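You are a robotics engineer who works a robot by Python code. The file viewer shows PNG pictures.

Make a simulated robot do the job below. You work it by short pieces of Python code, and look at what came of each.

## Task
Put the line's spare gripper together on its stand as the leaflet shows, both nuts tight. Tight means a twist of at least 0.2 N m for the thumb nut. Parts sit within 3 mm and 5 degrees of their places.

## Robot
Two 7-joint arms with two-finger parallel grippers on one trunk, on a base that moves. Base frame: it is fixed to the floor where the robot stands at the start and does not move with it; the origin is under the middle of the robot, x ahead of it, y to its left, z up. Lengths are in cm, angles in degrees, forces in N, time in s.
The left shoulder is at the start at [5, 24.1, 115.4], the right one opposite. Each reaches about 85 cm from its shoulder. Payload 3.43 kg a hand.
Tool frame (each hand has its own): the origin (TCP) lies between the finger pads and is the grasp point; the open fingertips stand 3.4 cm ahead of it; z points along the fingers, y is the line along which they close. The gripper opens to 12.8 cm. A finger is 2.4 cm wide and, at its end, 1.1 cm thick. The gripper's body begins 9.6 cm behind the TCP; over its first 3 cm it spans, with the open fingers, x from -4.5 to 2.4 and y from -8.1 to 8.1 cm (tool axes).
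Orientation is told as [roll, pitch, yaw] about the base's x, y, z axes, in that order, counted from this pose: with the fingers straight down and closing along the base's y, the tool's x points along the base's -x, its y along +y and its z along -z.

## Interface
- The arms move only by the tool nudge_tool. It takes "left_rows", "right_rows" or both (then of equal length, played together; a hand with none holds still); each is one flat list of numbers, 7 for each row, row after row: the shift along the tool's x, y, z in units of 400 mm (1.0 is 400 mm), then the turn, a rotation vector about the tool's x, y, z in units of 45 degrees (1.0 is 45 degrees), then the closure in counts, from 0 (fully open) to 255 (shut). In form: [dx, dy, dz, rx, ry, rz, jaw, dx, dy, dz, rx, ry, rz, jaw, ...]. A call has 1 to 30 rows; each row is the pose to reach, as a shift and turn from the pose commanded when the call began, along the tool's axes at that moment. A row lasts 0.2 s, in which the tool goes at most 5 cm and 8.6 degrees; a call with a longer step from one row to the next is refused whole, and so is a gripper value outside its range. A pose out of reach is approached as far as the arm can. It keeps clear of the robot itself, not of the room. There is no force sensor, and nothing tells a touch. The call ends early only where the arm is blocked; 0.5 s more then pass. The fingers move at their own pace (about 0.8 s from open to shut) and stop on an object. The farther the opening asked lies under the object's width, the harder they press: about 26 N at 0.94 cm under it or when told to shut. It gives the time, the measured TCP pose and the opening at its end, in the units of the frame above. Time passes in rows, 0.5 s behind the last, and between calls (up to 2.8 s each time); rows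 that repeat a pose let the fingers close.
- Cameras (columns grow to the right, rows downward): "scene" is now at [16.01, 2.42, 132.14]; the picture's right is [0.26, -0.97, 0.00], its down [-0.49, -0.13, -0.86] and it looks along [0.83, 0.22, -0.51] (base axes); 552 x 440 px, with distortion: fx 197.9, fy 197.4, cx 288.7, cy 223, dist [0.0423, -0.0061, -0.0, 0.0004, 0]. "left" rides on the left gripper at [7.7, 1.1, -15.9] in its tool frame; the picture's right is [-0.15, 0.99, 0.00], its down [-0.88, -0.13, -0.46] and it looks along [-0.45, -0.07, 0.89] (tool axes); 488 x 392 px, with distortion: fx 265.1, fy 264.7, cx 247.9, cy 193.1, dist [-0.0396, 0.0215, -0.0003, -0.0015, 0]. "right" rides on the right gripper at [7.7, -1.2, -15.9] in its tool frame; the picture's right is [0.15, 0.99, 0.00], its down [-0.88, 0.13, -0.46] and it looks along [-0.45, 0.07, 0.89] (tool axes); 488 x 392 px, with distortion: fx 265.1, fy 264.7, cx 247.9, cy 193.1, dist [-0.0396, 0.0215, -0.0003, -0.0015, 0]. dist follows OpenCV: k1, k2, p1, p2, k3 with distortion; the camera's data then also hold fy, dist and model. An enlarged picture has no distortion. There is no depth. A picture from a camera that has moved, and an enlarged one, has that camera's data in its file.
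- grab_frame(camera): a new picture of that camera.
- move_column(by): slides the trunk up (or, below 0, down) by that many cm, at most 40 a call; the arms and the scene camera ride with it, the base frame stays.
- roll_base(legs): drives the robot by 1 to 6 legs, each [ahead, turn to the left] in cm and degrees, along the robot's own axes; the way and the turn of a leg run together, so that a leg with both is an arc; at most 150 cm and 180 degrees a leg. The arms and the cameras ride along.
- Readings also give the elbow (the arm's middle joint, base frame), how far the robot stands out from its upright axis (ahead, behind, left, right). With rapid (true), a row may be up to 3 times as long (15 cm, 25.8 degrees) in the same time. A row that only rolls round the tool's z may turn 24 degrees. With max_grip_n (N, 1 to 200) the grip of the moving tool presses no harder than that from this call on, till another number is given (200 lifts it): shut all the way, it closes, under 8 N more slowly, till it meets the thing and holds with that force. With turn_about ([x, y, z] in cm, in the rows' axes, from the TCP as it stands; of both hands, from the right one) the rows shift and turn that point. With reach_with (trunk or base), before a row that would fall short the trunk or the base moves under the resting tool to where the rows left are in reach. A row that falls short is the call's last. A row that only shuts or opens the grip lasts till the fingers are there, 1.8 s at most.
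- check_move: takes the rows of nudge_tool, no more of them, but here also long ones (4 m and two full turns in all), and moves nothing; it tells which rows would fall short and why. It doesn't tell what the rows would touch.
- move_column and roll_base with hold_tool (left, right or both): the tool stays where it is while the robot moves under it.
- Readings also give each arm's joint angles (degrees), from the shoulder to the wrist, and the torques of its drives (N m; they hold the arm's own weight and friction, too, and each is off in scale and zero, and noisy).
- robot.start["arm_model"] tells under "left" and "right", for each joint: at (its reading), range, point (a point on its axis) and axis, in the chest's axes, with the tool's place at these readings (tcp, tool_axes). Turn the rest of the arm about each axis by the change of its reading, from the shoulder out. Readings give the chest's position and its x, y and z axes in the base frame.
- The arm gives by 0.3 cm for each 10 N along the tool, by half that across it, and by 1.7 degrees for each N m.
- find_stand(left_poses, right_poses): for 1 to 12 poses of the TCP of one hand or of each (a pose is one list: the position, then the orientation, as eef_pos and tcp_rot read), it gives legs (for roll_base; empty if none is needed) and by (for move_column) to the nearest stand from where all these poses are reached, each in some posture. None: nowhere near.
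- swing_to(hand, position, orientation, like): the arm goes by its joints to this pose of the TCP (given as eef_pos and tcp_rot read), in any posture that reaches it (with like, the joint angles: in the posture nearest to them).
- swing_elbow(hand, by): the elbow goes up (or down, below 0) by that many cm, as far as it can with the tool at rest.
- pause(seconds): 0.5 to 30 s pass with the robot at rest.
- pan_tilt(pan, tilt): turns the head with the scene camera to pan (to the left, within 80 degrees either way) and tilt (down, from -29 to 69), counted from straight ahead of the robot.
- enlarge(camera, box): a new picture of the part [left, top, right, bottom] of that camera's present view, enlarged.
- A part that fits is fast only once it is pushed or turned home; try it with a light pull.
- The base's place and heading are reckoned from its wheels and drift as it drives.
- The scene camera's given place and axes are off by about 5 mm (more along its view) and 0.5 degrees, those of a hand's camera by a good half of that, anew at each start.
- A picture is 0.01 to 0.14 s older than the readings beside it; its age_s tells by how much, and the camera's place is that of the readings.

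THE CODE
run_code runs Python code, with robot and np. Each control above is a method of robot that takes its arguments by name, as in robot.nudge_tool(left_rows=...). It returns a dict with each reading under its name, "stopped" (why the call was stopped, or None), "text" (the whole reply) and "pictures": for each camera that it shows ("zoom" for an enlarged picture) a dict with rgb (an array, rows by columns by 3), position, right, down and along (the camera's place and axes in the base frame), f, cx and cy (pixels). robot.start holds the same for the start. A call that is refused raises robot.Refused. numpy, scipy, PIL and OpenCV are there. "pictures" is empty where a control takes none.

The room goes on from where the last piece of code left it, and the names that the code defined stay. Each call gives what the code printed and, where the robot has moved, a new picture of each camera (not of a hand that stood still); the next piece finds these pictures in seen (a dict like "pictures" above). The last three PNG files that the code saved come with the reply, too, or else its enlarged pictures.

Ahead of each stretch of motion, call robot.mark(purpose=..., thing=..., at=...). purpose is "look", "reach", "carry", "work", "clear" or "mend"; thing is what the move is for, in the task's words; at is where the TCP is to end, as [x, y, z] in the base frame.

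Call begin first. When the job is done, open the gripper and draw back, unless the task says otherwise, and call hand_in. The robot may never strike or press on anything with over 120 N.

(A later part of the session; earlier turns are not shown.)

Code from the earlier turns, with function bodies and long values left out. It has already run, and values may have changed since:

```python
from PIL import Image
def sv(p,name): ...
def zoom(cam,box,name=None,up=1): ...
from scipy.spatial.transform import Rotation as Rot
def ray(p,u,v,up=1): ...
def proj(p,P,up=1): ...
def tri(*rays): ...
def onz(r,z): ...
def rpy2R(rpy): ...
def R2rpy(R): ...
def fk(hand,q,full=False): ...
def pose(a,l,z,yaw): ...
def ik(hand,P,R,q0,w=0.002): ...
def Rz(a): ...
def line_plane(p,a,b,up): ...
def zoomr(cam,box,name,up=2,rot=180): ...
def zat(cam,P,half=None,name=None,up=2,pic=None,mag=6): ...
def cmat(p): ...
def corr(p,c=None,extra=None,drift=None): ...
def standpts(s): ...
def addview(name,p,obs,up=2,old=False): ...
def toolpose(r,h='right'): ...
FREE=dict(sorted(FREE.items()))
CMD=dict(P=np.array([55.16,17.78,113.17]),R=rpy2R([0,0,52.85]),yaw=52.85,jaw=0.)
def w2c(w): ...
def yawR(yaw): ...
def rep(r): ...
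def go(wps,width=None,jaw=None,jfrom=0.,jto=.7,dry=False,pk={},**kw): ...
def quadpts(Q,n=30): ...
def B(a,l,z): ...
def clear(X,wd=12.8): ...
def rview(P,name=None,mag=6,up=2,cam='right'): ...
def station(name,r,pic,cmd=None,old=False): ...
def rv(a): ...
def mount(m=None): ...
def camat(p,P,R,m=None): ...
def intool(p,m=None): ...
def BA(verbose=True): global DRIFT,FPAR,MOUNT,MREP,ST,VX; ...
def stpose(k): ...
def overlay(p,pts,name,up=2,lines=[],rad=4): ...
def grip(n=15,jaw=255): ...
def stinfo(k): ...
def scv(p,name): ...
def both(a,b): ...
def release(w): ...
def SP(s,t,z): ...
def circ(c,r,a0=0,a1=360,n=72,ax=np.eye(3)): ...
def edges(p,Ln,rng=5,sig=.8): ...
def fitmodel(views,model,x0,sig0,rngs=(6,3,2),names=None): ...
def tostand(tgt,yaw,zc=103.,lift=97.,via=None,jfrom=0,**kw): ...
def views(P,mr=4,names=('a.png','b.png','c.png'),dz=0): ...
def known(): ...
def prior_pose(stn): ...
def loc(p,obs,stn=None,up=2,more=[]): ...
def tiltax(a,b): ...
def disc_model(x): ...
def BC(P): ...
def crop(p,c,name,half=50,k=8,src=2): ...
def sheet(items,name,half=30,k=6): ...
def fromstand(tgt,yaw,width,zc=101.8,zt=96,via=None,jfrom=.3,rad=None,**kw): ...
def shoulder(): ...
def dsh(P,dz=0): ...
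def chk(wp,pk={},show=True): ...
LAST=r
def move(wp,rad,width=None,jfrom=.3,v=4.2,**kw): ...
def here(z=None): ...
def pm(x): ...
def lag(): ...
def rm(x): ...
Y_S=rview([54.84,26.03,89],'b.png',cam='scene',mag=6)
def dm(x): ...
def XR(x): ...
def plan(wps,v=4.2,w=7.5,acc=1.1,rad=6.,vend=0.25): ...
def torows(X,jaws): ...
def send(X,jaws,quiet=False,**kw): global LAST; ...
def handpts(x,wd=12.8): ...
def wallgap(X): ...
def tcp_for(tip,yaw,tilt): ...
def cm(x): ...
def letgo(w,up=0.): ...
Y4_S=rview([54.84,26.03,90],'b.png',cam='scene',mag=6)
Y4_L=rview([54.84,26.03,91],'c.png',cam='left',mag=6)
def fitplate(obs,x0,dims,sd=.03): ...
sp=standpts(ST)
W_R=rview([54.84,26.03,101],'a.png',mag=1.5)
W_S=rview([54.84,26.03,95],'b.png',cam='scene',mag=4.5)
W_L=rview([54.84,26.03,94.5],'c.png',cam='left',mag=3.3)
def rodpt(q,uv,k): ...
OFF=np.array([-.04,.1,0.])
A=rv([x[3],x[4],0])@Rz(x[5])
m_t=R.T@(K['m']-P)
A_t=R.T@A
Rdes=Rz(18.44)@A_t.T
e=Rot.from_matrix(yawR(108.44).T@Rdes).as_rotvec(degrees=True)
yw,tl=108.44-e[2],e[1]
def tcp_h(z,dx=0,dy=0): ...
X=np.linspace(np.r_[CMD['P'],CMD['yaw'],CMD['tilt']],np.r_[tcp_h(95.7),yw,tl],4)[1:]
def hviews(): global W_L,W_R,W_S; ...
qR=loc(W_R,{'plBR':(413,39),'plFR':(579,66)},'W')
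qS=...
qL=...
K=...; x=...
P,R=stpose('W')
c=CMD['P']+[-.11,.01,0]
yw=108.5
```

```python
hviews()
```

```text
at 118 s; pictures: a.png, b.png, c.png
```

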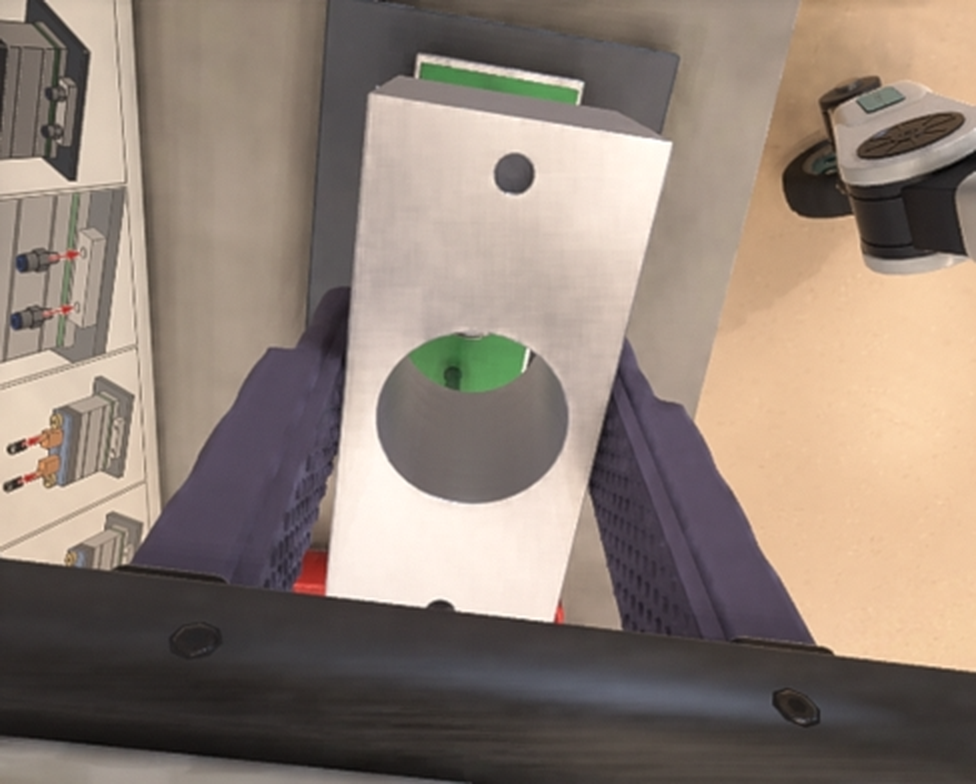

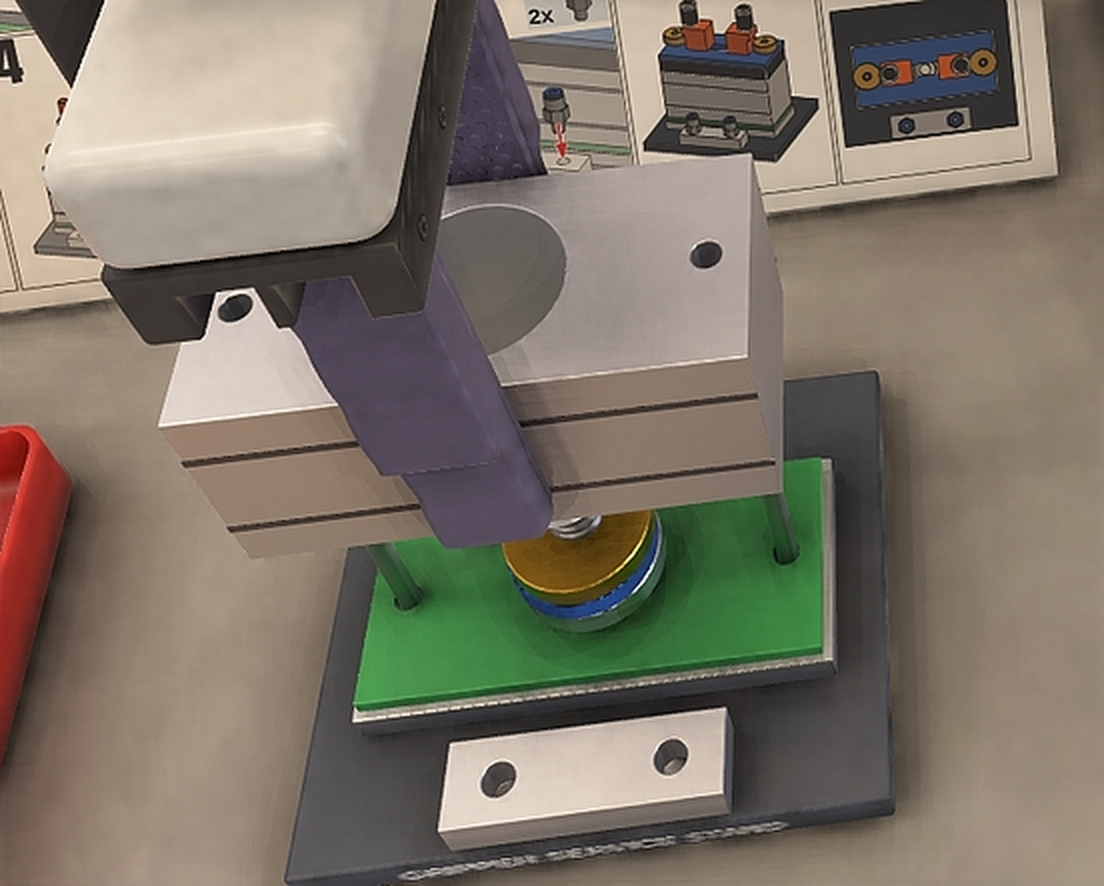

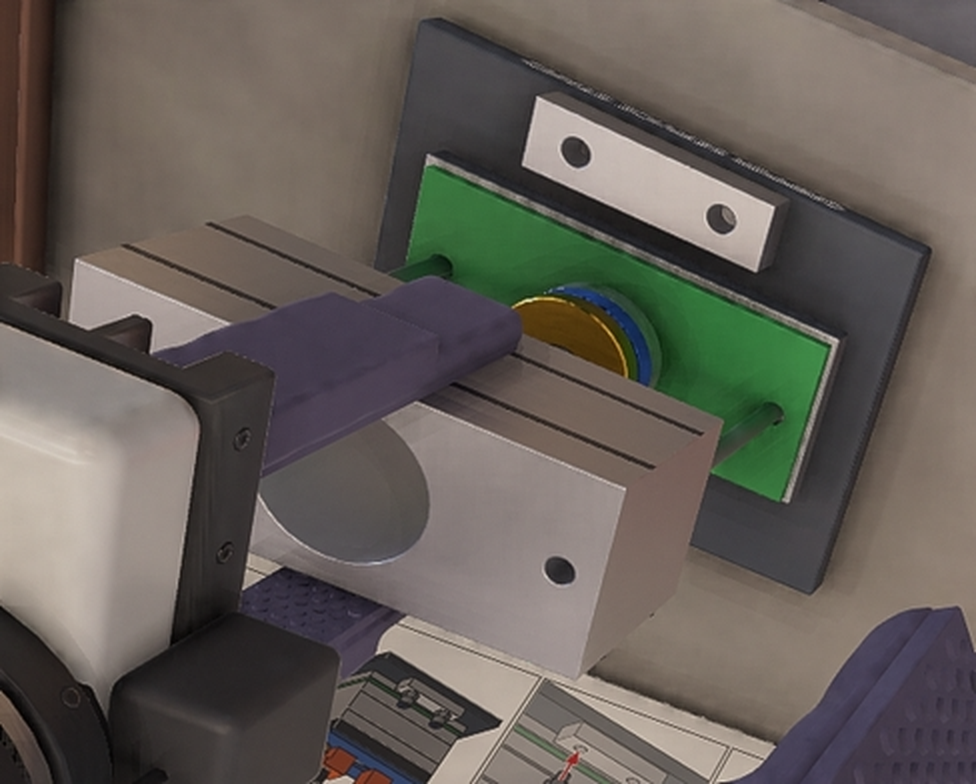

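```python
qR=loc(W_R,{'plBR':(417,54),'plFR':(584,81)},'W')
qS=loc(W_S,{'plFL':(351,722),'plBR':(831,459),'plFR':(833,660),'blkBL':(448,743),'blkBR':(726,708),'blkFL':(439,834),'blkFR':(723,796),'holeR':(670,757),'holeL':(498,780)})
qL=loc(W_L,{'blkBL':(757,272),'blkFL':(775,205),'holeL':(721,218),'blkBR':(521,165),'blkFR':(536,97),'holeR':(575,151),'plFR':(428,154),'plFL':(839,340),'plBL':(790,502)})
x,K=fitplate([(qR,{'R':(513,173),'BR':(369,92),'FR':(672,143)}),(qS,{'R':(706,254),'L':(234,308),'FL':(159,427),'FR':(748,355),'BR':(751,154),'fl':(247,558),'fr':(783,492)}),(qL,{'L':(560,570),'FL':(625,488),'FR':(76,258),'BL':(578,679),'fl':(723,421),'fr':(246,214)})],[54.84,26.03,101.3,0,0,18.4],[6.2,2.76,6.02,5.21],sd=.01)
print('L',K['l']-sp['rodL'],'R',K['r']-sp['rodR'],'top',K['M']-sp['mid']); P,R=stpose('W'); print(R.T@(K['M']-P))
```

```text
right loc [-0.06 -0.15 -0.01 -0.04  0.02 -0.03] res [ 0.5 -0.4 -0.   0.1]
W true [ 54.78  26.32 100.04] true-cmd [0.06 0.18 0.62] [-0.18 -0.21  0.  ]
scene loc [ 0.07  0.02  0.01 -0.04 -0.   -0.21] res [-0.2  0.3 -0.3  0.1  0.  -0.   0.6  0.7 -0.   0.  -0.9 -0.7  0.2 -1.2  0.5  0.2  0.1  0.3]
left loc [-0.04 -0.06  0.    0.07 -0.05 -0.  ] res [-0.3 -0.5 -0.1  0.3 -0.   0.1  0.3  0.   0.2 -0.5  0.3  0.5 -0.4  0.4  0.2 -0.4 -0.3 -0. ]
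plate [ 54.87  26.14 101.3   -0.15   0.14  18.6    6.2    2.76   6.02   5.21] res px [-0.   0.1  0.   0.2 -0.2 -0.9  0.1  0.6  0.1 -0.1 -1.4 -0.6 -0.3  0.8  0.3 -0.1  0.7  0.1 -0.4 -0.1  0.2 -0.1  0.4 -0.  -0.3  0.5 -0.6  0.   0.3 -0.7 -0.3
  0.4]
L [-0.    0.08 -1.64] R [ 0.02  0.1  -1.62] top [0.02 0.11 8.23]
[ 0.22 -0.03 -1.26]
at 118 s; pictures: none, as the robot has not moved
```

```python
c=CMD['P'].copy()
X=[[c[0],c[1]-.02,99.7,108.45],[c[0]-.01,c[1]-.06,99.78,108.4],[c[0]-.01,c[1]-.10,99.78,108.4],[c[0]-.01,c[1]-.13,99.78,108.4]]
r=send(X,[255]*4); print('lag',lag())
```

```text
t 119.3 cmd [54.71 26.   99.78] 108.40 meas-cmd [0.07 0.51 0.26] [ 0.07 -0.29  0.2 ] w 5.6 
   q [86.5, 30.7, -82.8, 108.9, 89.0, -97.0, 22.3] tq [11.74, -0.64, 4.41, 0.8, 0.88, -0.1, 0.04] chest [22.47, -0.05, 122.03] elbow [72.5, 2.89, 120.49]
lag 0.2600000000000051
at 119 s; pictures: scene
```

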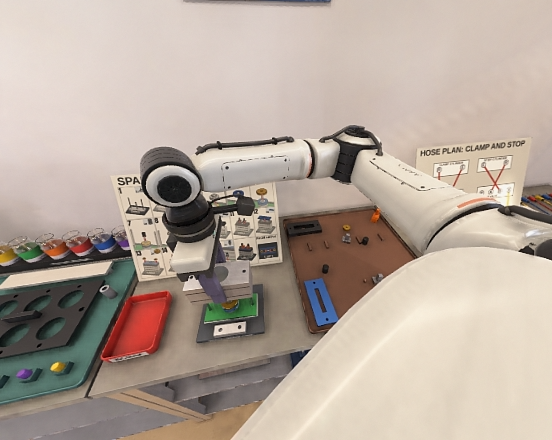

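```python
X=[[54.73,26.0,99.9,108.4],[54.74,25.97,99.93,108.4],[54.74,25.93,99.93,108.4],[54.74,25.90,99.93,108.4]]
r=send(X,[255]*4); print('lag',lag(),r['right_eef_pos'])
```

```text
t 120.2 cmd [54.74 25.9  99.93] 108.40 meas-cmd [ 0.18  0.5  -0.12] [-0.09 -0.14  0.2 ] w 5.6 
   q [86.1, 31.0, -82.9, 109.2, 88.9, -96.7, 22.2] tq [15.09, 0.2, 6.95, 0.7, 0.6, -0.49, 0.12] chest [22.5, -0.01, 122.02] elbow [72.5, 2.67, 120.42]
lag -0.12000000000000455 [54.92, 26.4, 99.81]
at 120 s; pictures: scene
```

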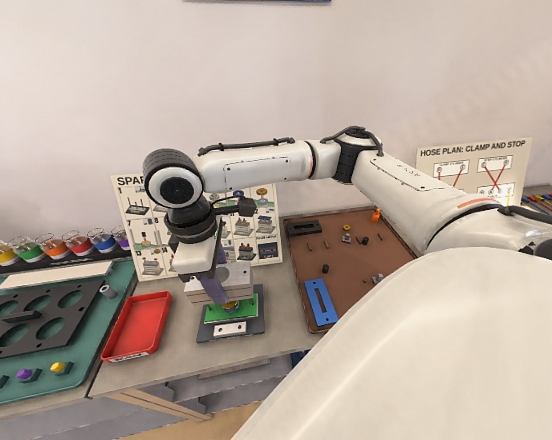

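```python
robot.mark(purpose='carry',thing='housing (step 9)',at=[54.8,26.1,91.4])
c=np.array([54.75,26.08,0])
r=go([(c+[0,0,99.7],108.4),(c+[0,0,99.0],108.4)],pk=dict(v=.4,acc=.2,vend=.1,rad=.1)); print('lag',lag()); assert lag()<.2
r=go([(c+[0,0,97.6],108.4)],pk=dict(v=.6,acc=.25,vend=.1)); print('lag',lag()); assert lag()<.2
r=go([(c+[0,0,95.3],108.4)],pk=dict(v=.7,acc=.25,vend=.1)); print('lag',lag()); assert lag()<.2
hviews()
```

```text
t 121.3 cmd [54.75 26.08 99.  ] 108.40 meas-cmd [ 0.23  0.29 -0.11] [-0.22 -0.07  0.2 ] w 5.6 
   q [85.2, 30.9, -83.5, 109.0, 87.9, -96.1, 22.0] tq [15.27, 0.24, 7.3, 0.06, -0.32, -0.14, 0.03] chest [22.5, -0.04, 122.03] elbow [72.44, 2.83, 119.83]
lag -0.10999999999999943
t 122.6 cmd [54.75 26.08 97.6 ] 108.40 meas-cmd [ 0.06  0.36 -0.14] [-0.35 -0.01 -0.  ] w 5.6 
   q [83.8, 31.0, -84.4, 108.8, 86.3, -94.9, 21.9] tq [15.45, -0.07, 7.19, 0.48, -0.52, -0.11, 0.04] chest [22.5, -0.04, 122.03] elbow [72.7, 2.66, 118.82]
lag -0.14000000000000057
t 124.0 cmd [54.75 26.08 95.3 ] 108.40 meas-cmd [ 0.15  0.35 -0.08] [-0.31 -0.1  -0.  ] w 5.6 
   q [81.5, 31.0, -85.9, 108.6, 83.4, -93.0, 21.6] tq [15.08, -0.03, 7.59, 0.4, -0.29, -0.19, 0.08] chest [22.49, -0.04, 122.03] elbow [72.72, 2.86, 118.18]
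lag -0.0799999999999983
at 124 s; pictures: scene, right, a.png, b.png, c.png
```

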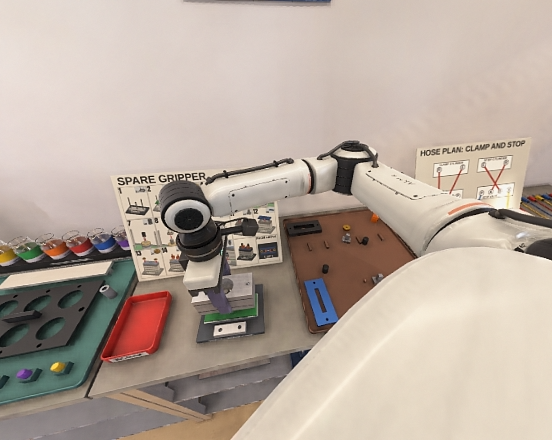

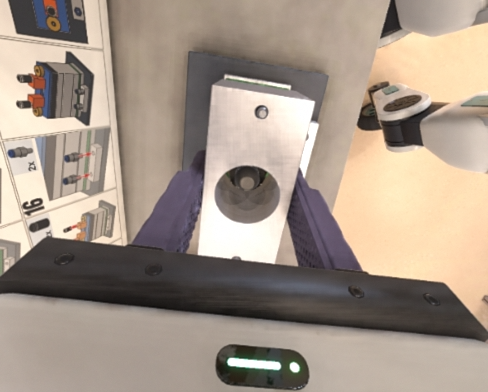

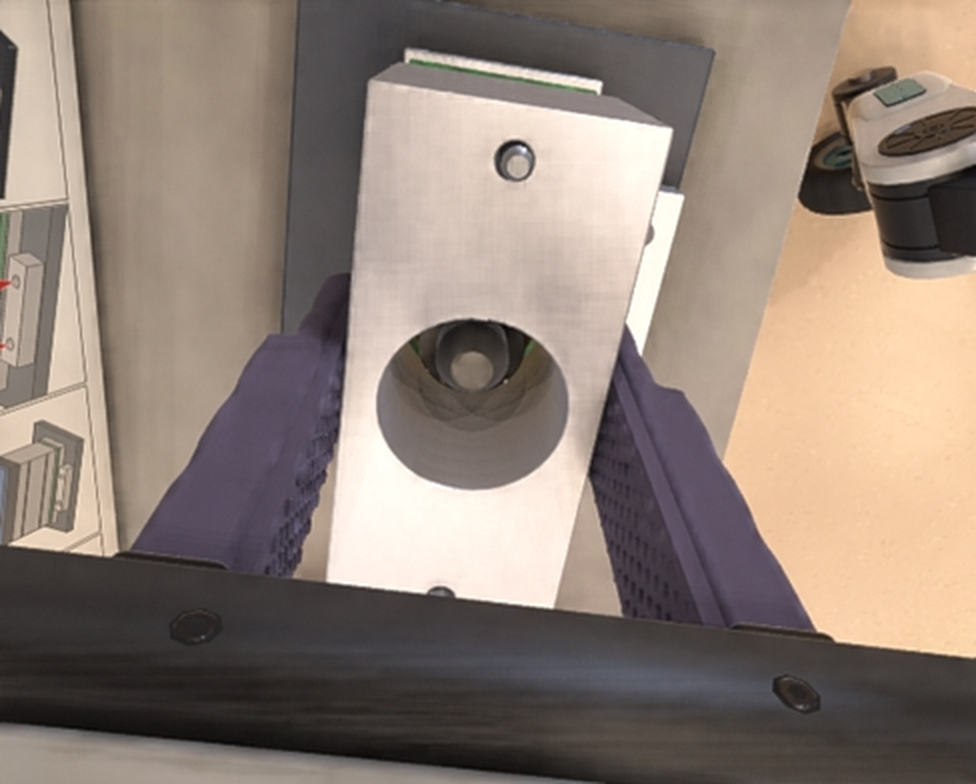

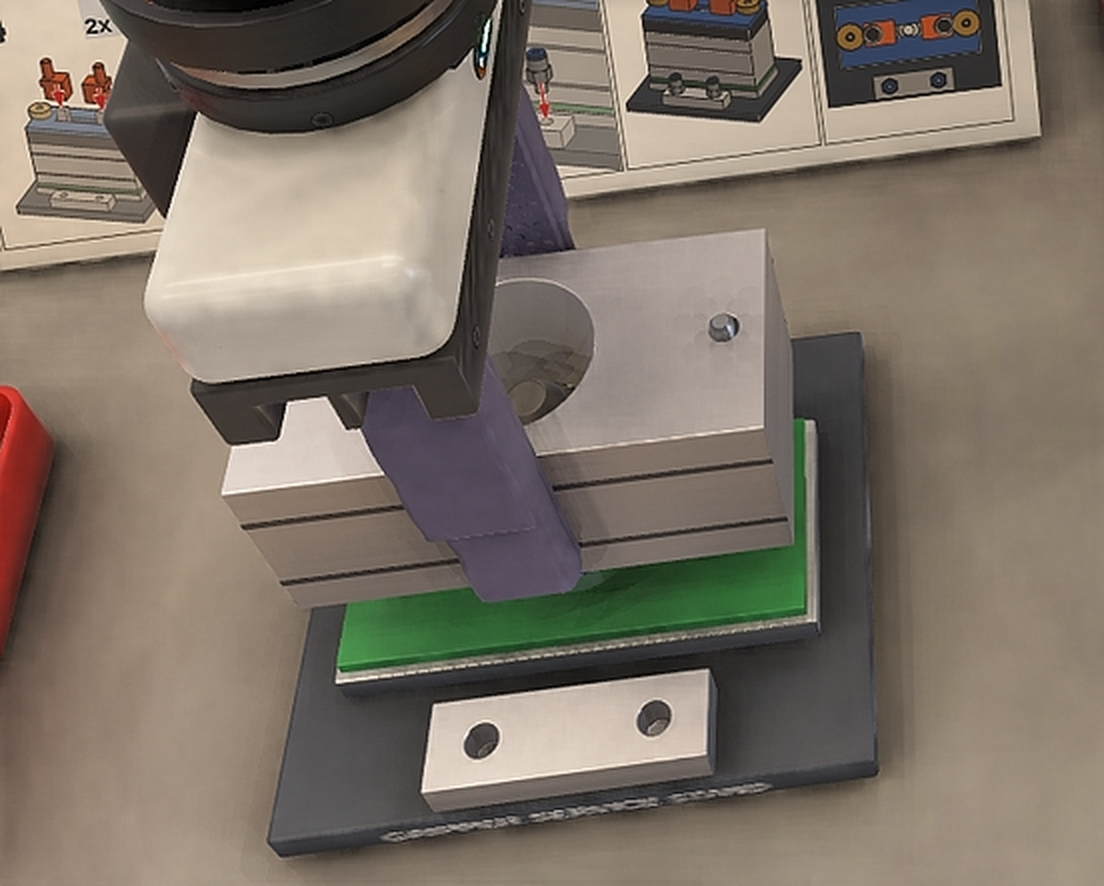

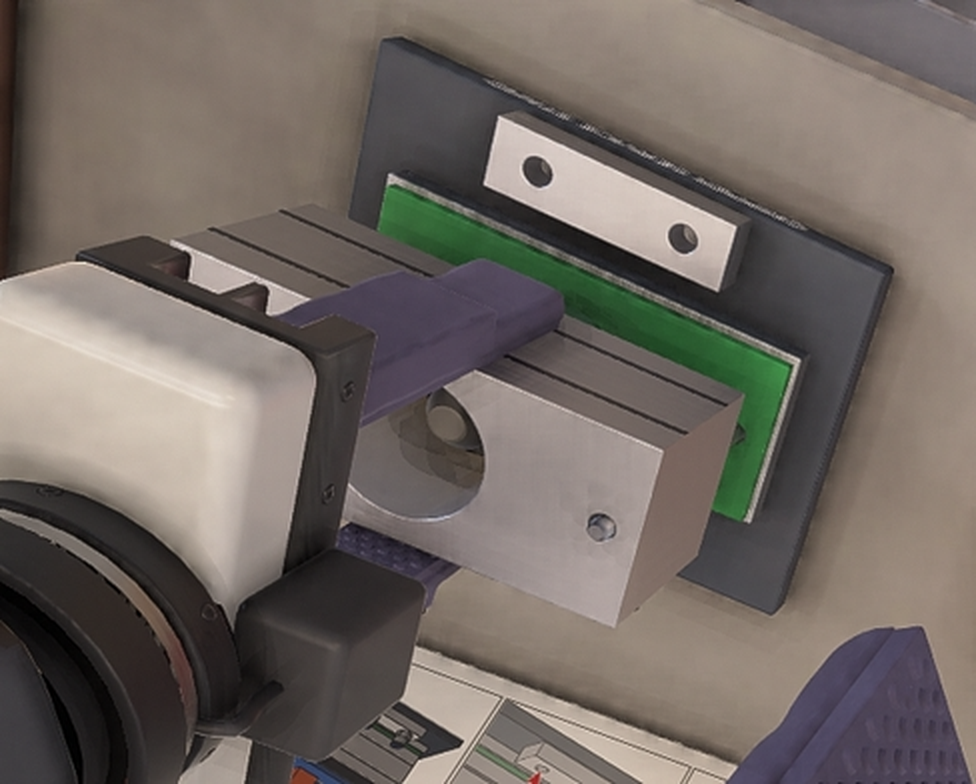

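```python
for z in (94.35,93.45,92.6):
    r=go([(c+[0,0,z],108.4)],pk=dict(v=.5,acc=.3,vend=.15)); print('lag',lag()); assert lag()<.2
r=go([(c+[0,0,91.35],108.4)],pk=dict(v=.5,acc=.25,vend=.1)); print('lag',lag())
hviews()
```

```text
t 124.9 cmd [54.75 26.08 94.35] 108.40 meas-cmd [ 0.17  0.3  -0.1 ] [-0.31 -0.1   0.1 ] w 5.6 
   q [80.5, 30.9, -86.5, 108.3, 82.3, -92.2, 21.5] tq [15.59, 0.37, 7.66, 1.19, 0.04, -0.12, 0.11] chest [22.51, -0.03, 122.03] elbow [72.72, 2.72, 117.6]
lag -0.09999999999999432
t 125.7 cmd [54.75 26.08 93.45] 108.40 meas-cmd [0.06 0.35 0.66] [0.07 0.34 0.2 ] w 5.6 
   q [80.2, 31.2, -87.2, 108.2, 81.9, -91.0, 21.1] tq [10.0, -0.11, 3.84, 0.12, -0.43, 0.33, 0.08] chest [22.39, -0.27, 122.4] elbow [72.49, 2.16, 117.66]
lag 0.6599999999999966
Traceback (most recent call last):
  File "code87", line 3, in <module>
    r=go([(c+[0,0,z],108.4)],pk=dict(v=.5,acc=.3,vend=.15)); print('lag',lag()); assert lag()<.2
                                                                                        ^^^^^^^^
AssertionError
at 126 s; pictures: scene, right
```

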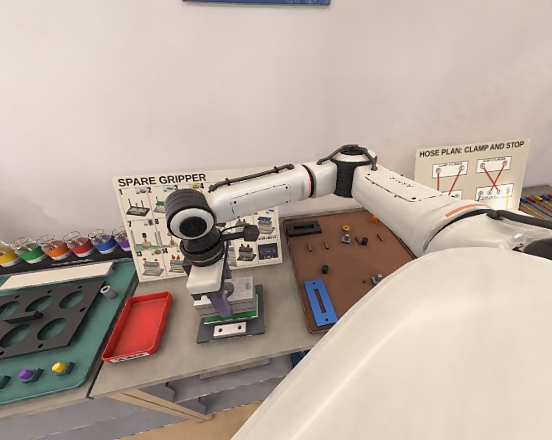

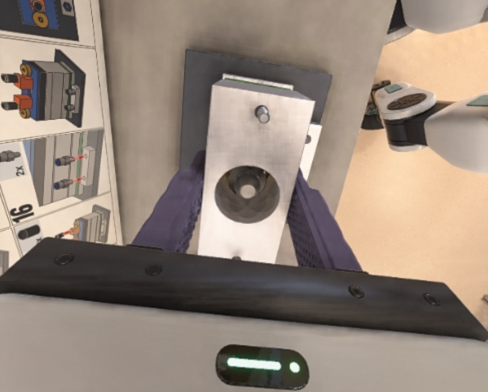

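```python
qa=loc(Y_S,{'rodL':(171,275),'rodR':(756,208),'mid':(511,347),'blkBL':(372,722),'blkBR':(742,673),'blkFL':(358,839),'holeL':(438,771),'holeR':(668,739)})
x1=fitmodel([qa],lambda x:[[circ([x[0],x[1],89.27],1.96,-20,170,n=40),circ([x[0],x[1],89.27],1.04,n=40),circ([x[2],x[3],89.27],.97,n=30)]],[54.84,26.08,54.84,26.03],[1]*4,rngs=(3,2))
qS=loc(Y4_S,{'rodL':(181,301),'rodR':(765,233),'blkBL':(383,744),'blkBR':(750,695),'blkFL':(368,863),'holeL':(448,793),'holeR':(677,761)})
qL=loc(Y4_L,{'rodL':(646,641),'blkBL':(866,208),'blkFL':(897,89),'holeL':(801,111),'blkBR':(440,17)})
overlay(qS,[],'a.png',lines=[circ([54.84,26.03,z],1.96,90,300) for z in(87.6,88.45,89.27,90.08)])
overlay(qL,[],'b.png',lines=[circ([54.84,26.03,z],1.96,50,260) for z in(87.6,88.45,89.27,90.08)])
Image.open('a.png').crop((420,330,700,610)).resize((840,840),Image.BICUBIC).save('a.png'); Image.open('b.png').crop((380,200,720,540)).resize((850,850),Image.BICUBIC).save('b.png')
_=rview([54.84,26.03,92.5],'c.png',mag=4)
```

```text
scene loc [ 0.    0.03 -0.03  0.08 -0.06 -0.07] res [-0.4  0.4  0.4  0.1  0.   0.2  0.3 -0.1 -0.1 -0.2 -0.6  0.2  0.  -0.5  0.4 -0.1]
fit [54.77 26.09 54.81 26.05] med px 0.35 n 82
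scene loc [-0.02  0.05  0.05  0.06 -0.02 -0.01] res [ 0.   0.4 -0.   0.2 -0.2  0.3  0.1 -0.1 -0.3 -0.5  0.  -0.2  0.3 -0. ]
left loc [ 0.05  0.03  0.   -0.06  0.03  0.1 ] res [-0.  -0.  -0.3 -0.1  0.6  0.1 -0.1  0.5 -0.1 -0.4]
at 126 s; pictures: a.png, b.png, c.png
```

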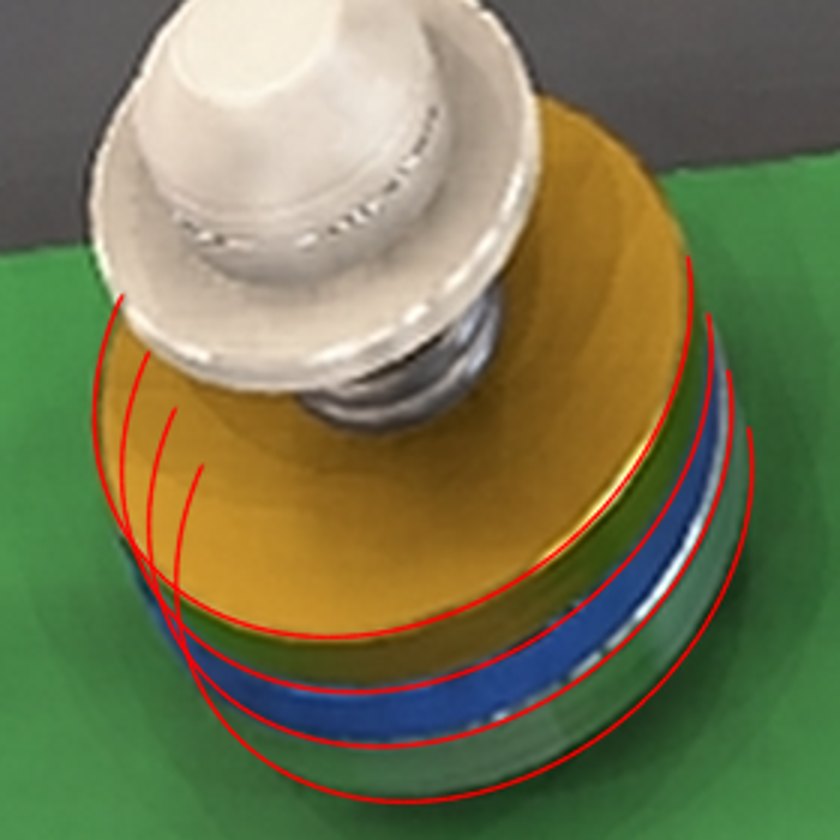

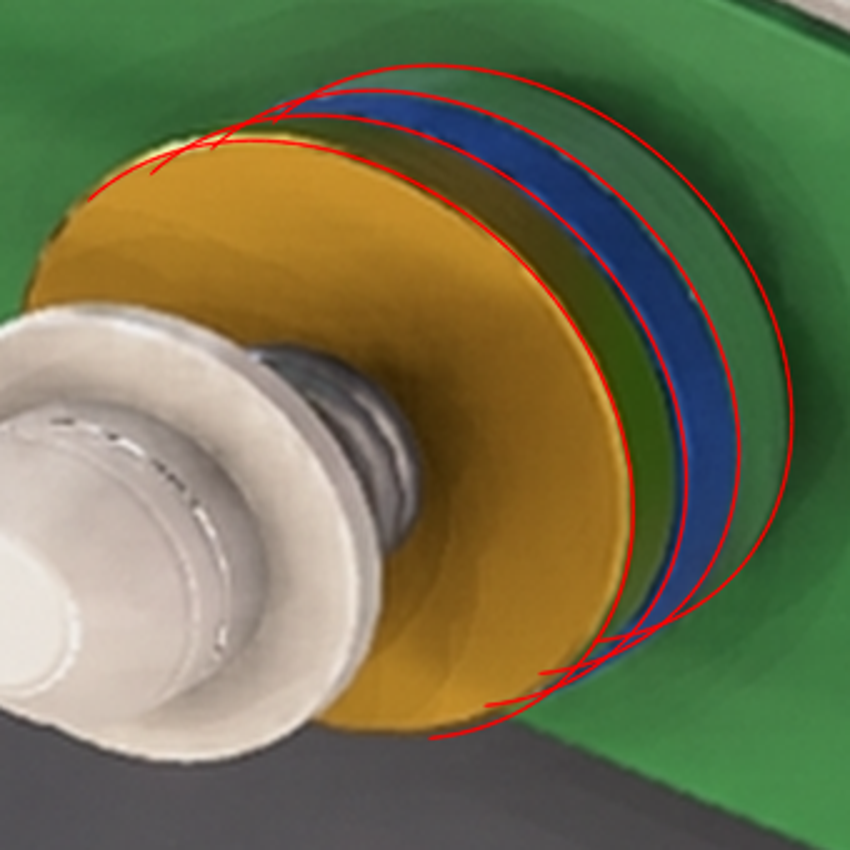

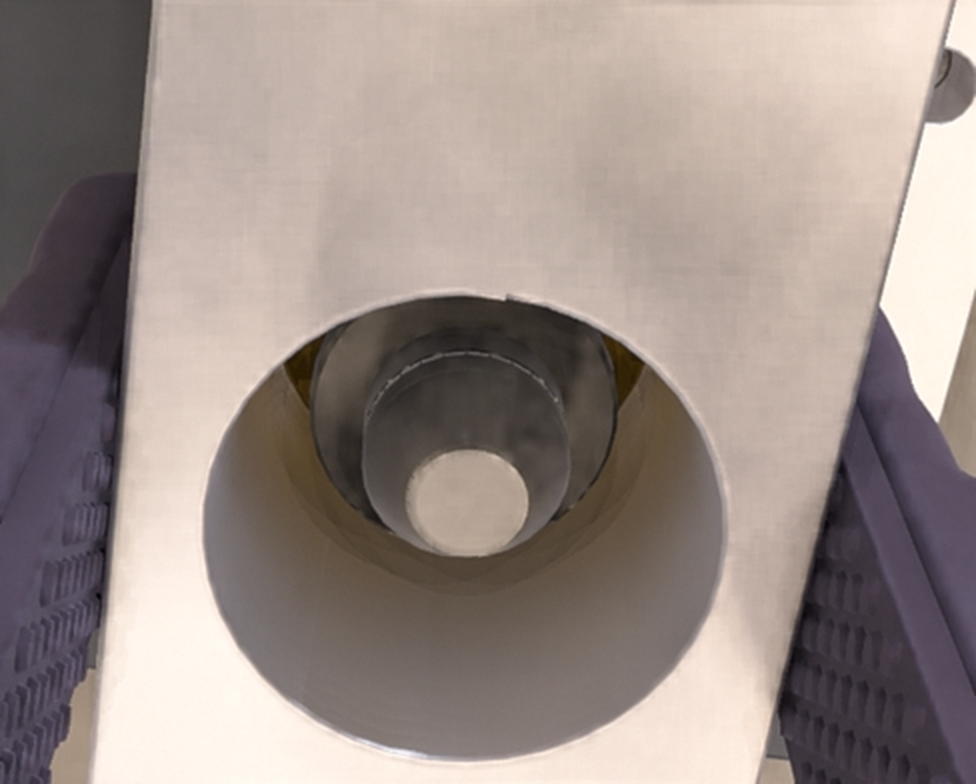

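```python
robot.mark(purpose='mend',thing='housing (step 9), resting on the blue ring',at=[54.65,26.2,93.7])
X=[[54.74,26.09,94.0,108.4],[54.70,26.13,94.2,108.4],[54.62,26.20,94.2,108.4],[54.62,26.20,94.0,108.4],[54.62,26.20,93.75,108.4]]
r=send(X,[255]*5); print('lag',lag(),r['right_eef_pos'])
```

```text
t 126.9 cmd [54.62 26.2  93.75] 108.40 meas-cmd [0.16 0.27 0.39] [-0.31 -0.1   0.1 ] w 5.6 
   q [80.3, 30.7, -87.2, 108.0, 81.9, -91.6, 21.4] tq [12.06, -0.7, 5.77, 0.43, -0.1, 0.66, 0.07] chest [22.44, -0.05, 122.35] elbow [72.65, 2.57, 117.82]
lag 0.39000000000000057 [54.78, 26.47, 94.14]
at 127 s; pictures: scene
```

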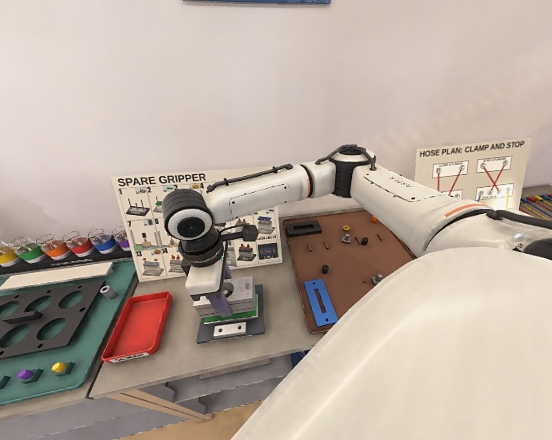

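```python
W_R=rview([54.84,26.03,95.4],'a.png',mag=1.6); W_S=rview([54.84,26.03,91],'b.png',cam='scene',mag=5.5); W_L=rview([54.84,26.03,91],'c.png',cam='left',mag=4); station('W',LAST,W_R,CMD)
```

```text
at 127 s; pictures: a.png, b.png, c.png
```

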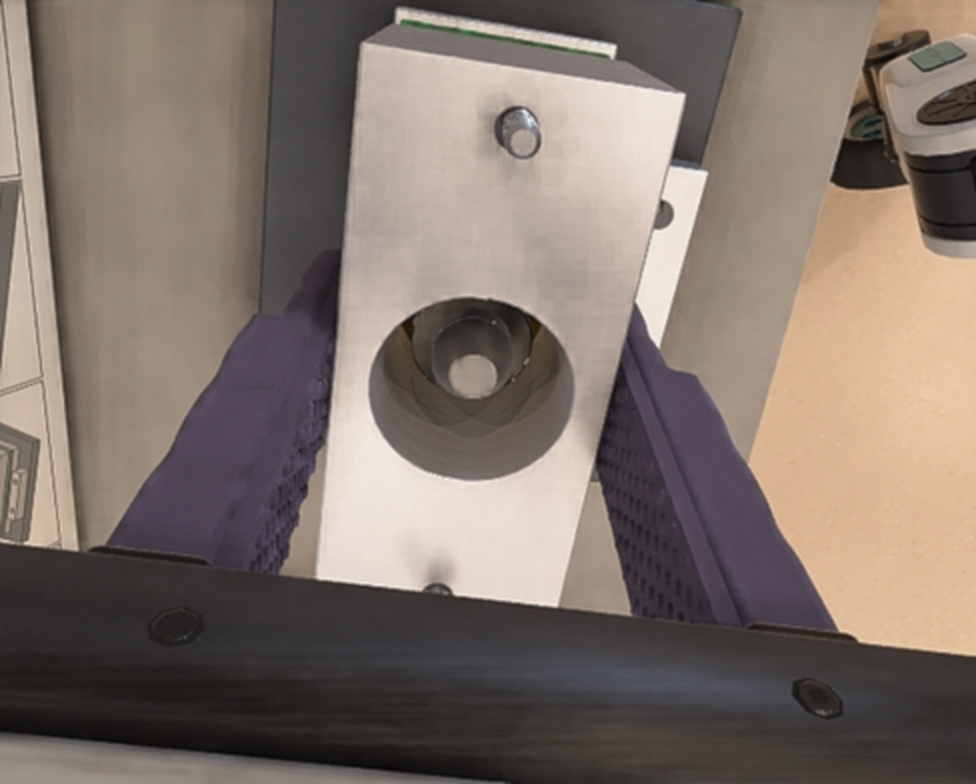

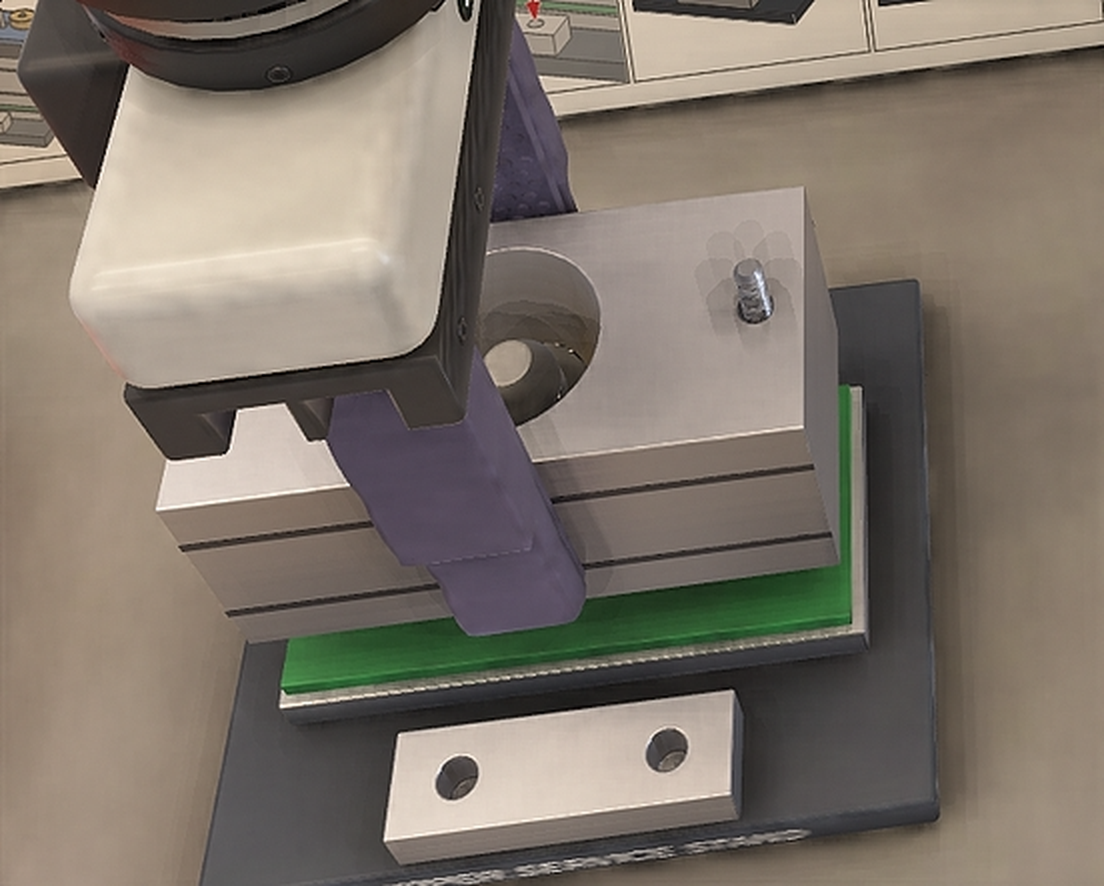

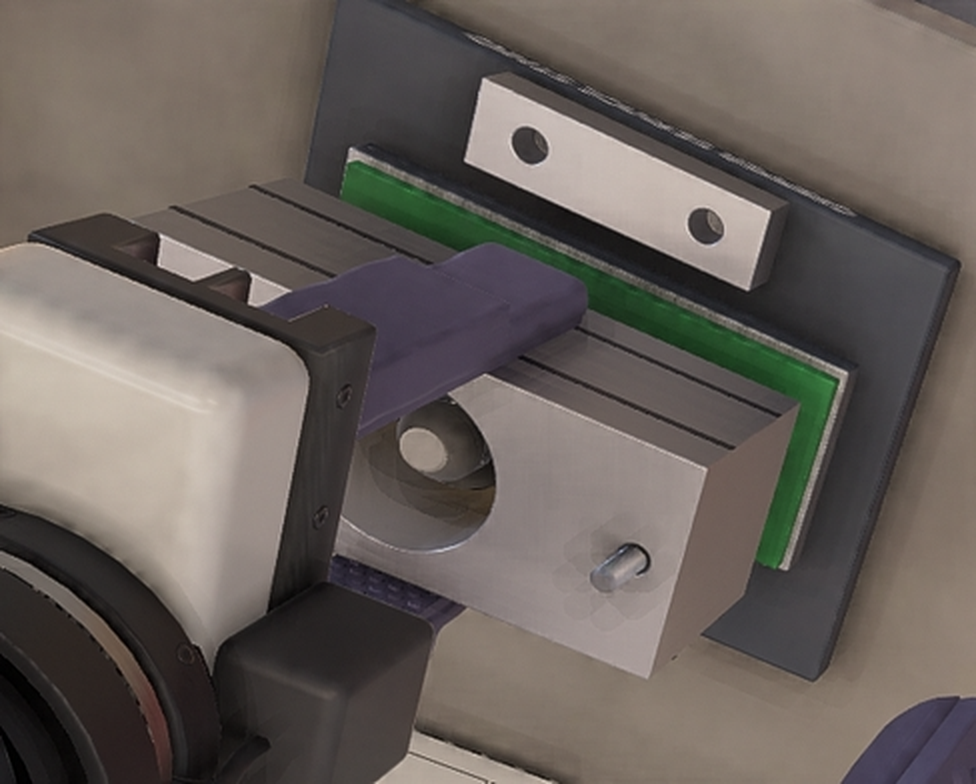

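```python
qR=loc(W_R,{'plBR':(396,7),'plFR':(617,43),'rodR':(522,142),'blkFR':(707,171)},'W')
qS=loc(W_S,{'rodR':(747,267),'plFL':(279,708),'plBR':(861,386),'plFR':(863,631),'blkBL':(398,733),'blkBR':(734,690),'blkFL':(384,841),'blkFR':(730,797),'holeR':(666,749),'holeL':(457,777)})
qL=loc(W_L,{'rodL':(601,580),'blkBL':(750,291),'blkFL':(772,211),'holeL':(706,226),'blkBR':(464,162),'blkFR':(482,79),'holeR':(530,145),'plFR':(349,148),'plFL':(848,373),'plBL':(790,570)})
x,K=fitplate([(qR,{'BR':(361,41),'FR':(686,95)}),(qS,{'FL':(156,511),'FR':(803,427),'BR':(804,186),'fl':(246,643),'fr':(839,565)}),(qL,{'FL':(706,468),'BL':(649,678),'fl':(800,404),'fr':(290,178)})],[54.84,26.03,95.4,0,0,18.4],[6.2,2.76,6.02,5.21],sd=.01)
print('L',K['l']-sp['rodL'],'R',K['r']-sp['rodR'],'top',K['M']-sp['mid'],'bottom',K['m']); P,R=stpose('W'); print(R.T@(K['M']-P))
```

```text
right loc [-0.06 -0.2  -0.    0.02  0.01  0.01] res [-0.   0.  -0.3  0.4  0.1 -0.2  0.6 -0.4]
W true [54.75 26.25 94.04] true-cmd [0.13 0.05 0.29] [-0.28 -0.05  0.11]
scene loc [ 0.14  0.03 -0.07 -0.03 -0.04 -0.16] res [ 0.1  0.4 -0.5 -0.3 -0.3  0.1  0.4 -0.1 -0.2  0.5 -0.1 -0.3 -0.4  0.1  0.4 -1.8  0.6  0.3  0.1  0.4]
left loc [-0.04 -0.25  0.08  0.22 -0.02  0.  ] res [ 0.3 -0.  -0.6 -0.5 -0.5 -0.  -0.1  0.   0.2 -0.1  0.2 -0.4 -0.1  0.4  0.5  0.6  0.6 -0.1 -0.8 -0.1]
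plate [54.83 26.07 95.33 -0.12  0.23 18.67  6.19  2.77  6.02  5.21] res px [ 0.1  0.6 -0.3 -0.6 -0.7 -0.7  0.2  0.4  0.   0.6  0.4 -0.3 -0.3 -0.4  0.3 -0.2 -0.3  0.3  0.6 -0.9 -0.5 -0.1]
L [-0.06  0.02 -7.61] R [-0.02  0.04 -7.6 ] top [-0.02  0.04  2.26] bottom [54.81 26.06 89.31]
[ 0.22 -0.01 -1.29]
at 127 s; pictures: none, as the robot has not moved
```

```python
c0=np.array([54.72,26.14])
X=[[54.6,26.2,94.1,108.4]]+[[*(c0+.27*np.array([np.cos(a),np.sin(a)])),z,108.4] for a,z in zip(np.radians([165,190,200,175,150,125,100,125,150]),[94.1,94.03,94.0,94.0,94.0,94.0,94.0,94.0,93.95])]
r=send(X,[255]*len(X)); print('lag',lag(),r['right_eef_pos'])
```

```text
t 129.0 cmd [54.49 26.28 93.95] 108.40 meas-cmd [ 0.29  0.3  -0.15] [-0.41 -0.14  0.  ] w 5.6 
   q [80.1, 30.6, -87.3, 108.0, 81.5, -91.5, 21.7] tq [14.93, -1.79, 7.96, 1.26, -0.09, 0.77, 0.15] chest [22.54, -0.03, 122.25] elbow [72.34, 2.55, 117.48]
lag -0.15000000000000568 [54.78, 26.58, 93.8]
at 129 s; pictures: scene
```

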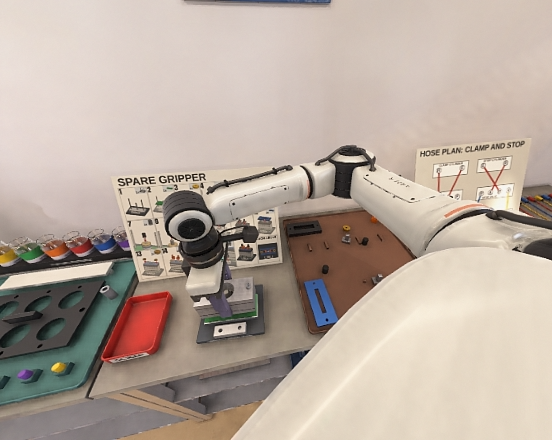

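```python
robot.mark(purpose='carry',thing='housing (step 9)',at=[54.8,26.1,91.4])
c=np.array([54.71,26.13,0])
r=go([(c+[0,0,93.7],108.4),(c+[0,0,92.9],108.4)],pk=dict(v=.4,acc=.25,vend=.12,rad=.15)); print('lag',lag()); assert lag()<.15
r=go([(c+[0,0,91.4],108.4)],pk=dict(v=.55,acc=.25,vend=.1)); print('lag',lag(),r['right_eef_pos'])
W_S=rview([54.84,26.03,90],'b.png',cam='scene',mag=5.5); W_L=rview([54.84,26.03,90],'c.png',cam='left',mag=4)
```

```text
t 130.1 cmd [54.71 26.13 92.9 ] 108.40 meas-cmd [0.21 0.31 0.  ] [-0.35 -0.01  0.1 ] w 5.6 
   q [79.0, 30.8, -87.9, 107.8, 80.4, -90.5, 21.2] tq [15.37, 0.33, 7.48, 1.27, -0.15, -0.03, 0.02] chest [22.5, 0.0, 122.26] elbow [72.56, 2.64, 117.08]
lag 0.0
t 131.3 cmd [54.71 26.13 91.4 ] 108.40 meas-cmd [0.11 0.29 0.3 ] [-0.09 -0.14  0.1 ] w 5.6 
   q [77.8, 30.8, -88.6, 107.4, 78.8, -89.3, 21.0] tq [11.86, 0.74, 5.09, 1.13, -0.5, 0.22, 0.05] chest [22.42, -0.02, 122.24] elbow [72.53, 2.39, 116.24]
lag 0.29999999999999716 [54.82, 26.42, 91.7]
at 131 s; pictures: scene, right, b.png, c.png
```

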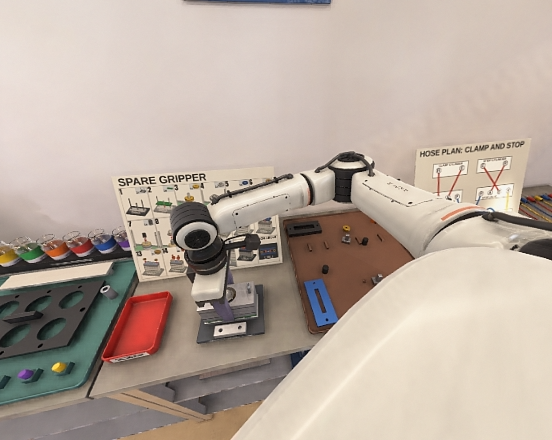

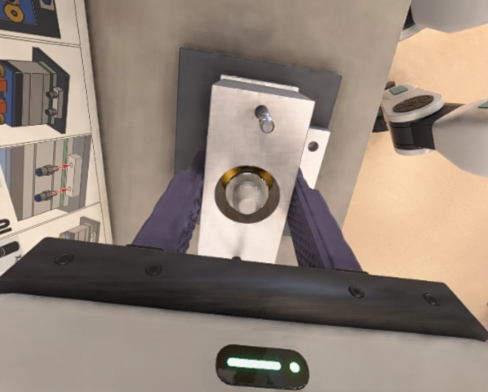

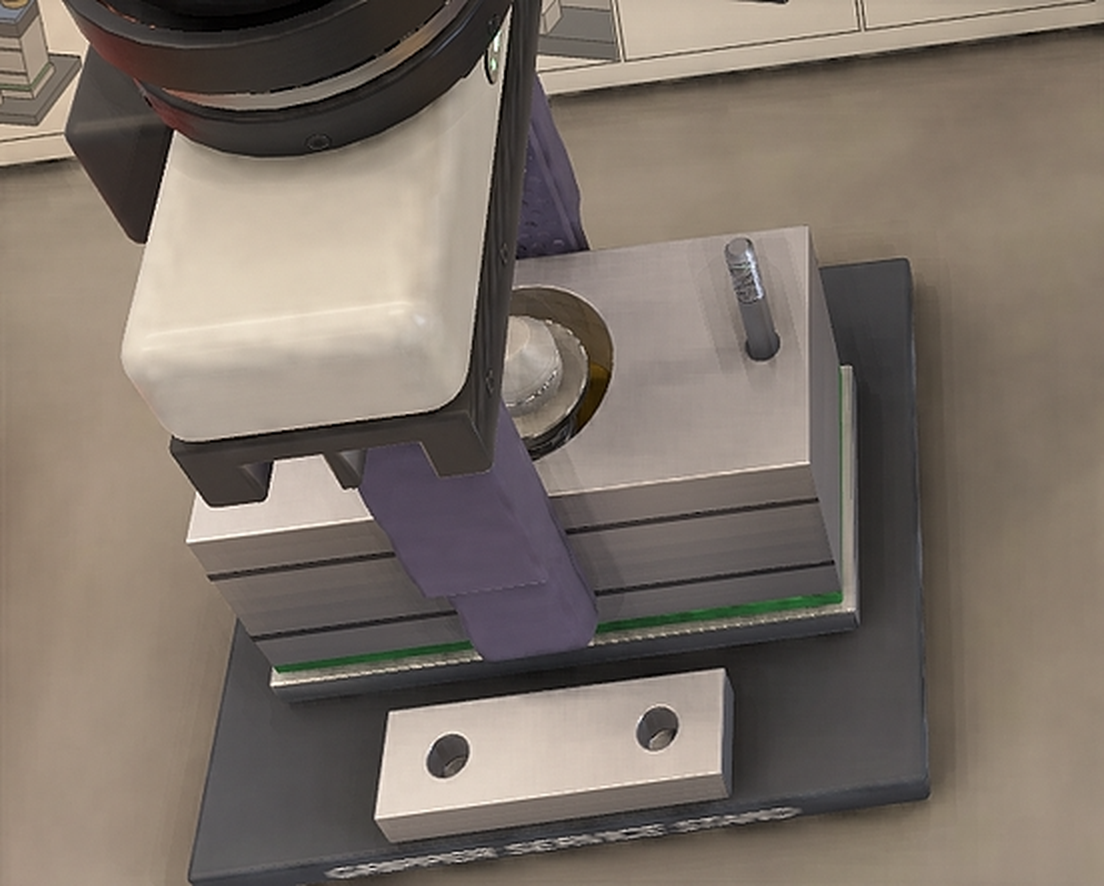

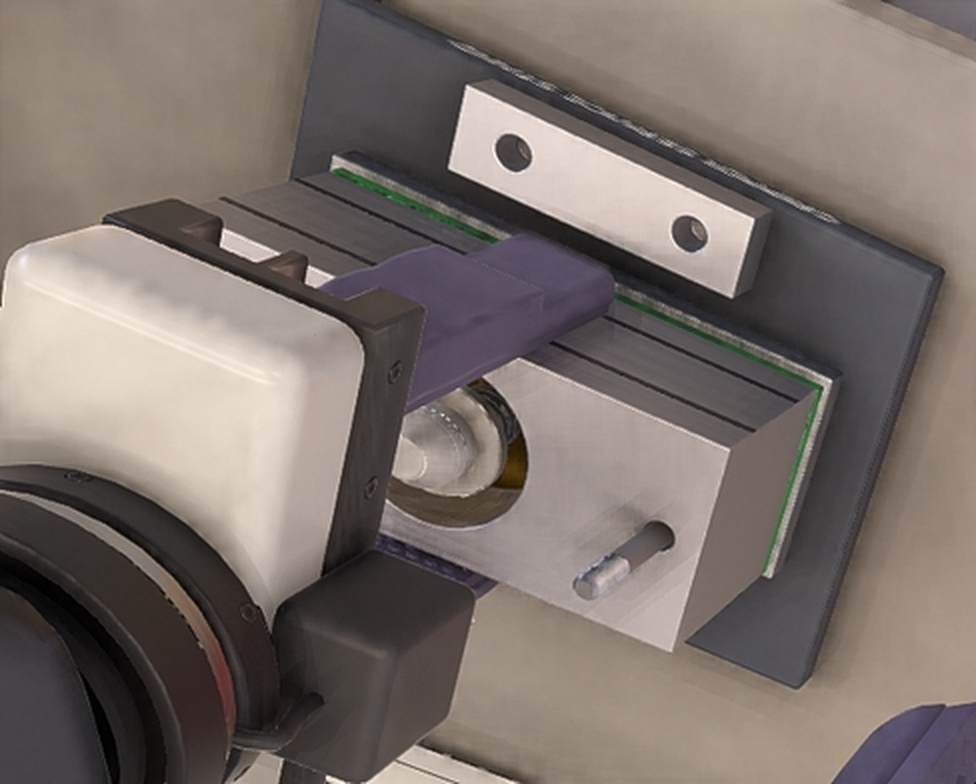

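```python
def handpts(x,wd=12.8):
    pts=[(a,b*(wd/2+c),z) for a in(-1.2,1.2) for b in(-1,1) for c,z in((0,3.4),(1.1,3.4),(2.2,-3),(2.2,-9))]
    pts+=[(a,b,z) for a in(-2.5,2.5) for b in(-8.2,-4,0,4,8.2) for z in(-9.6,-12.6,-16)]+[(-5,b,z) for b in(-3,3) for z in(-11,-18)]
    pts+=[(a,b,z) for a in(6,11) for b in(-4,2) for z in(-14,-21)]+[(6*np.cos(t),6*np.sin(t),z) for t in np.arange(0,6.28,.78) for z in(-18,-24,-29)]
    return x[:3]+np.array(pts)@XR(x).T
d=FREE['kBR']-FREE['kFR']; gy=np.degrees(np.arctan2(d[1],d[0])); gc=FREE['kR']+Rz(gy)@[0,5.21,0]; print(FREE['kR'],gy,gc,BC(gc))
robot.mark(purpose='clear',thing='housing (step 9)',at=[54.8,26.1,102])
r=letgo(6.6,.3)
robot.mark(purpose='reach',thing='black guide plate (step 10)',at=[gc[0],gc[1],88.1])
wp=[((54.71,26.13,102.5),108.4,0),(B(68,-17,101),109.5,0),((gc[0]-.15,gc[1]-.2,97),gy+90,0),((gc[0]-.15,gc[1]-.2,92),gy+90,0)]
print(wallgap(plan(wp,rad=[3,10,3])))
r=move(wp,[3,10,3],width=7.0)
Y5_R=rview(gc,'a.png',mag=2); station('Y5',LAST,Y5_R,CMD); print(prior_pose('Y5')[0])
Y5_S=rview([54.84,26.03,90.5],'b.png',cam='scene',mag=5.5)
Y5_L=rview([54.84,26.03,91],'c.png',cam='left',mag=4)
```

```text
[90.58  7.44 86.06] 20.43801247566673 [88.76 12.32 86.06] [ 87.93 -17.25  86.06]
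1.4
rows 17 leaflet 5.0 dmin 31.1 dmax 49.9 every row is in reach
t 136.5 cmd [88.61 12.12 92.  ] 110.44 meas-cmd [0.15 0.11 0.06] [-0.39  0.18  0.26] w 6.98 
   q [77.8, 62.7, -83.8, 77.1, 85.6, -84.7, -43.5] tq [11.79, 2.14, 5.37, 0.53, -0.1, 0.01, 0.18] chest [22.41, -0.07, 121.89] elbow [75.39, -13.95, 118.7]
[88.74 12.27 92.  ]
at 137 s; pictures: scene, right, a.png, b.png, c.png
```

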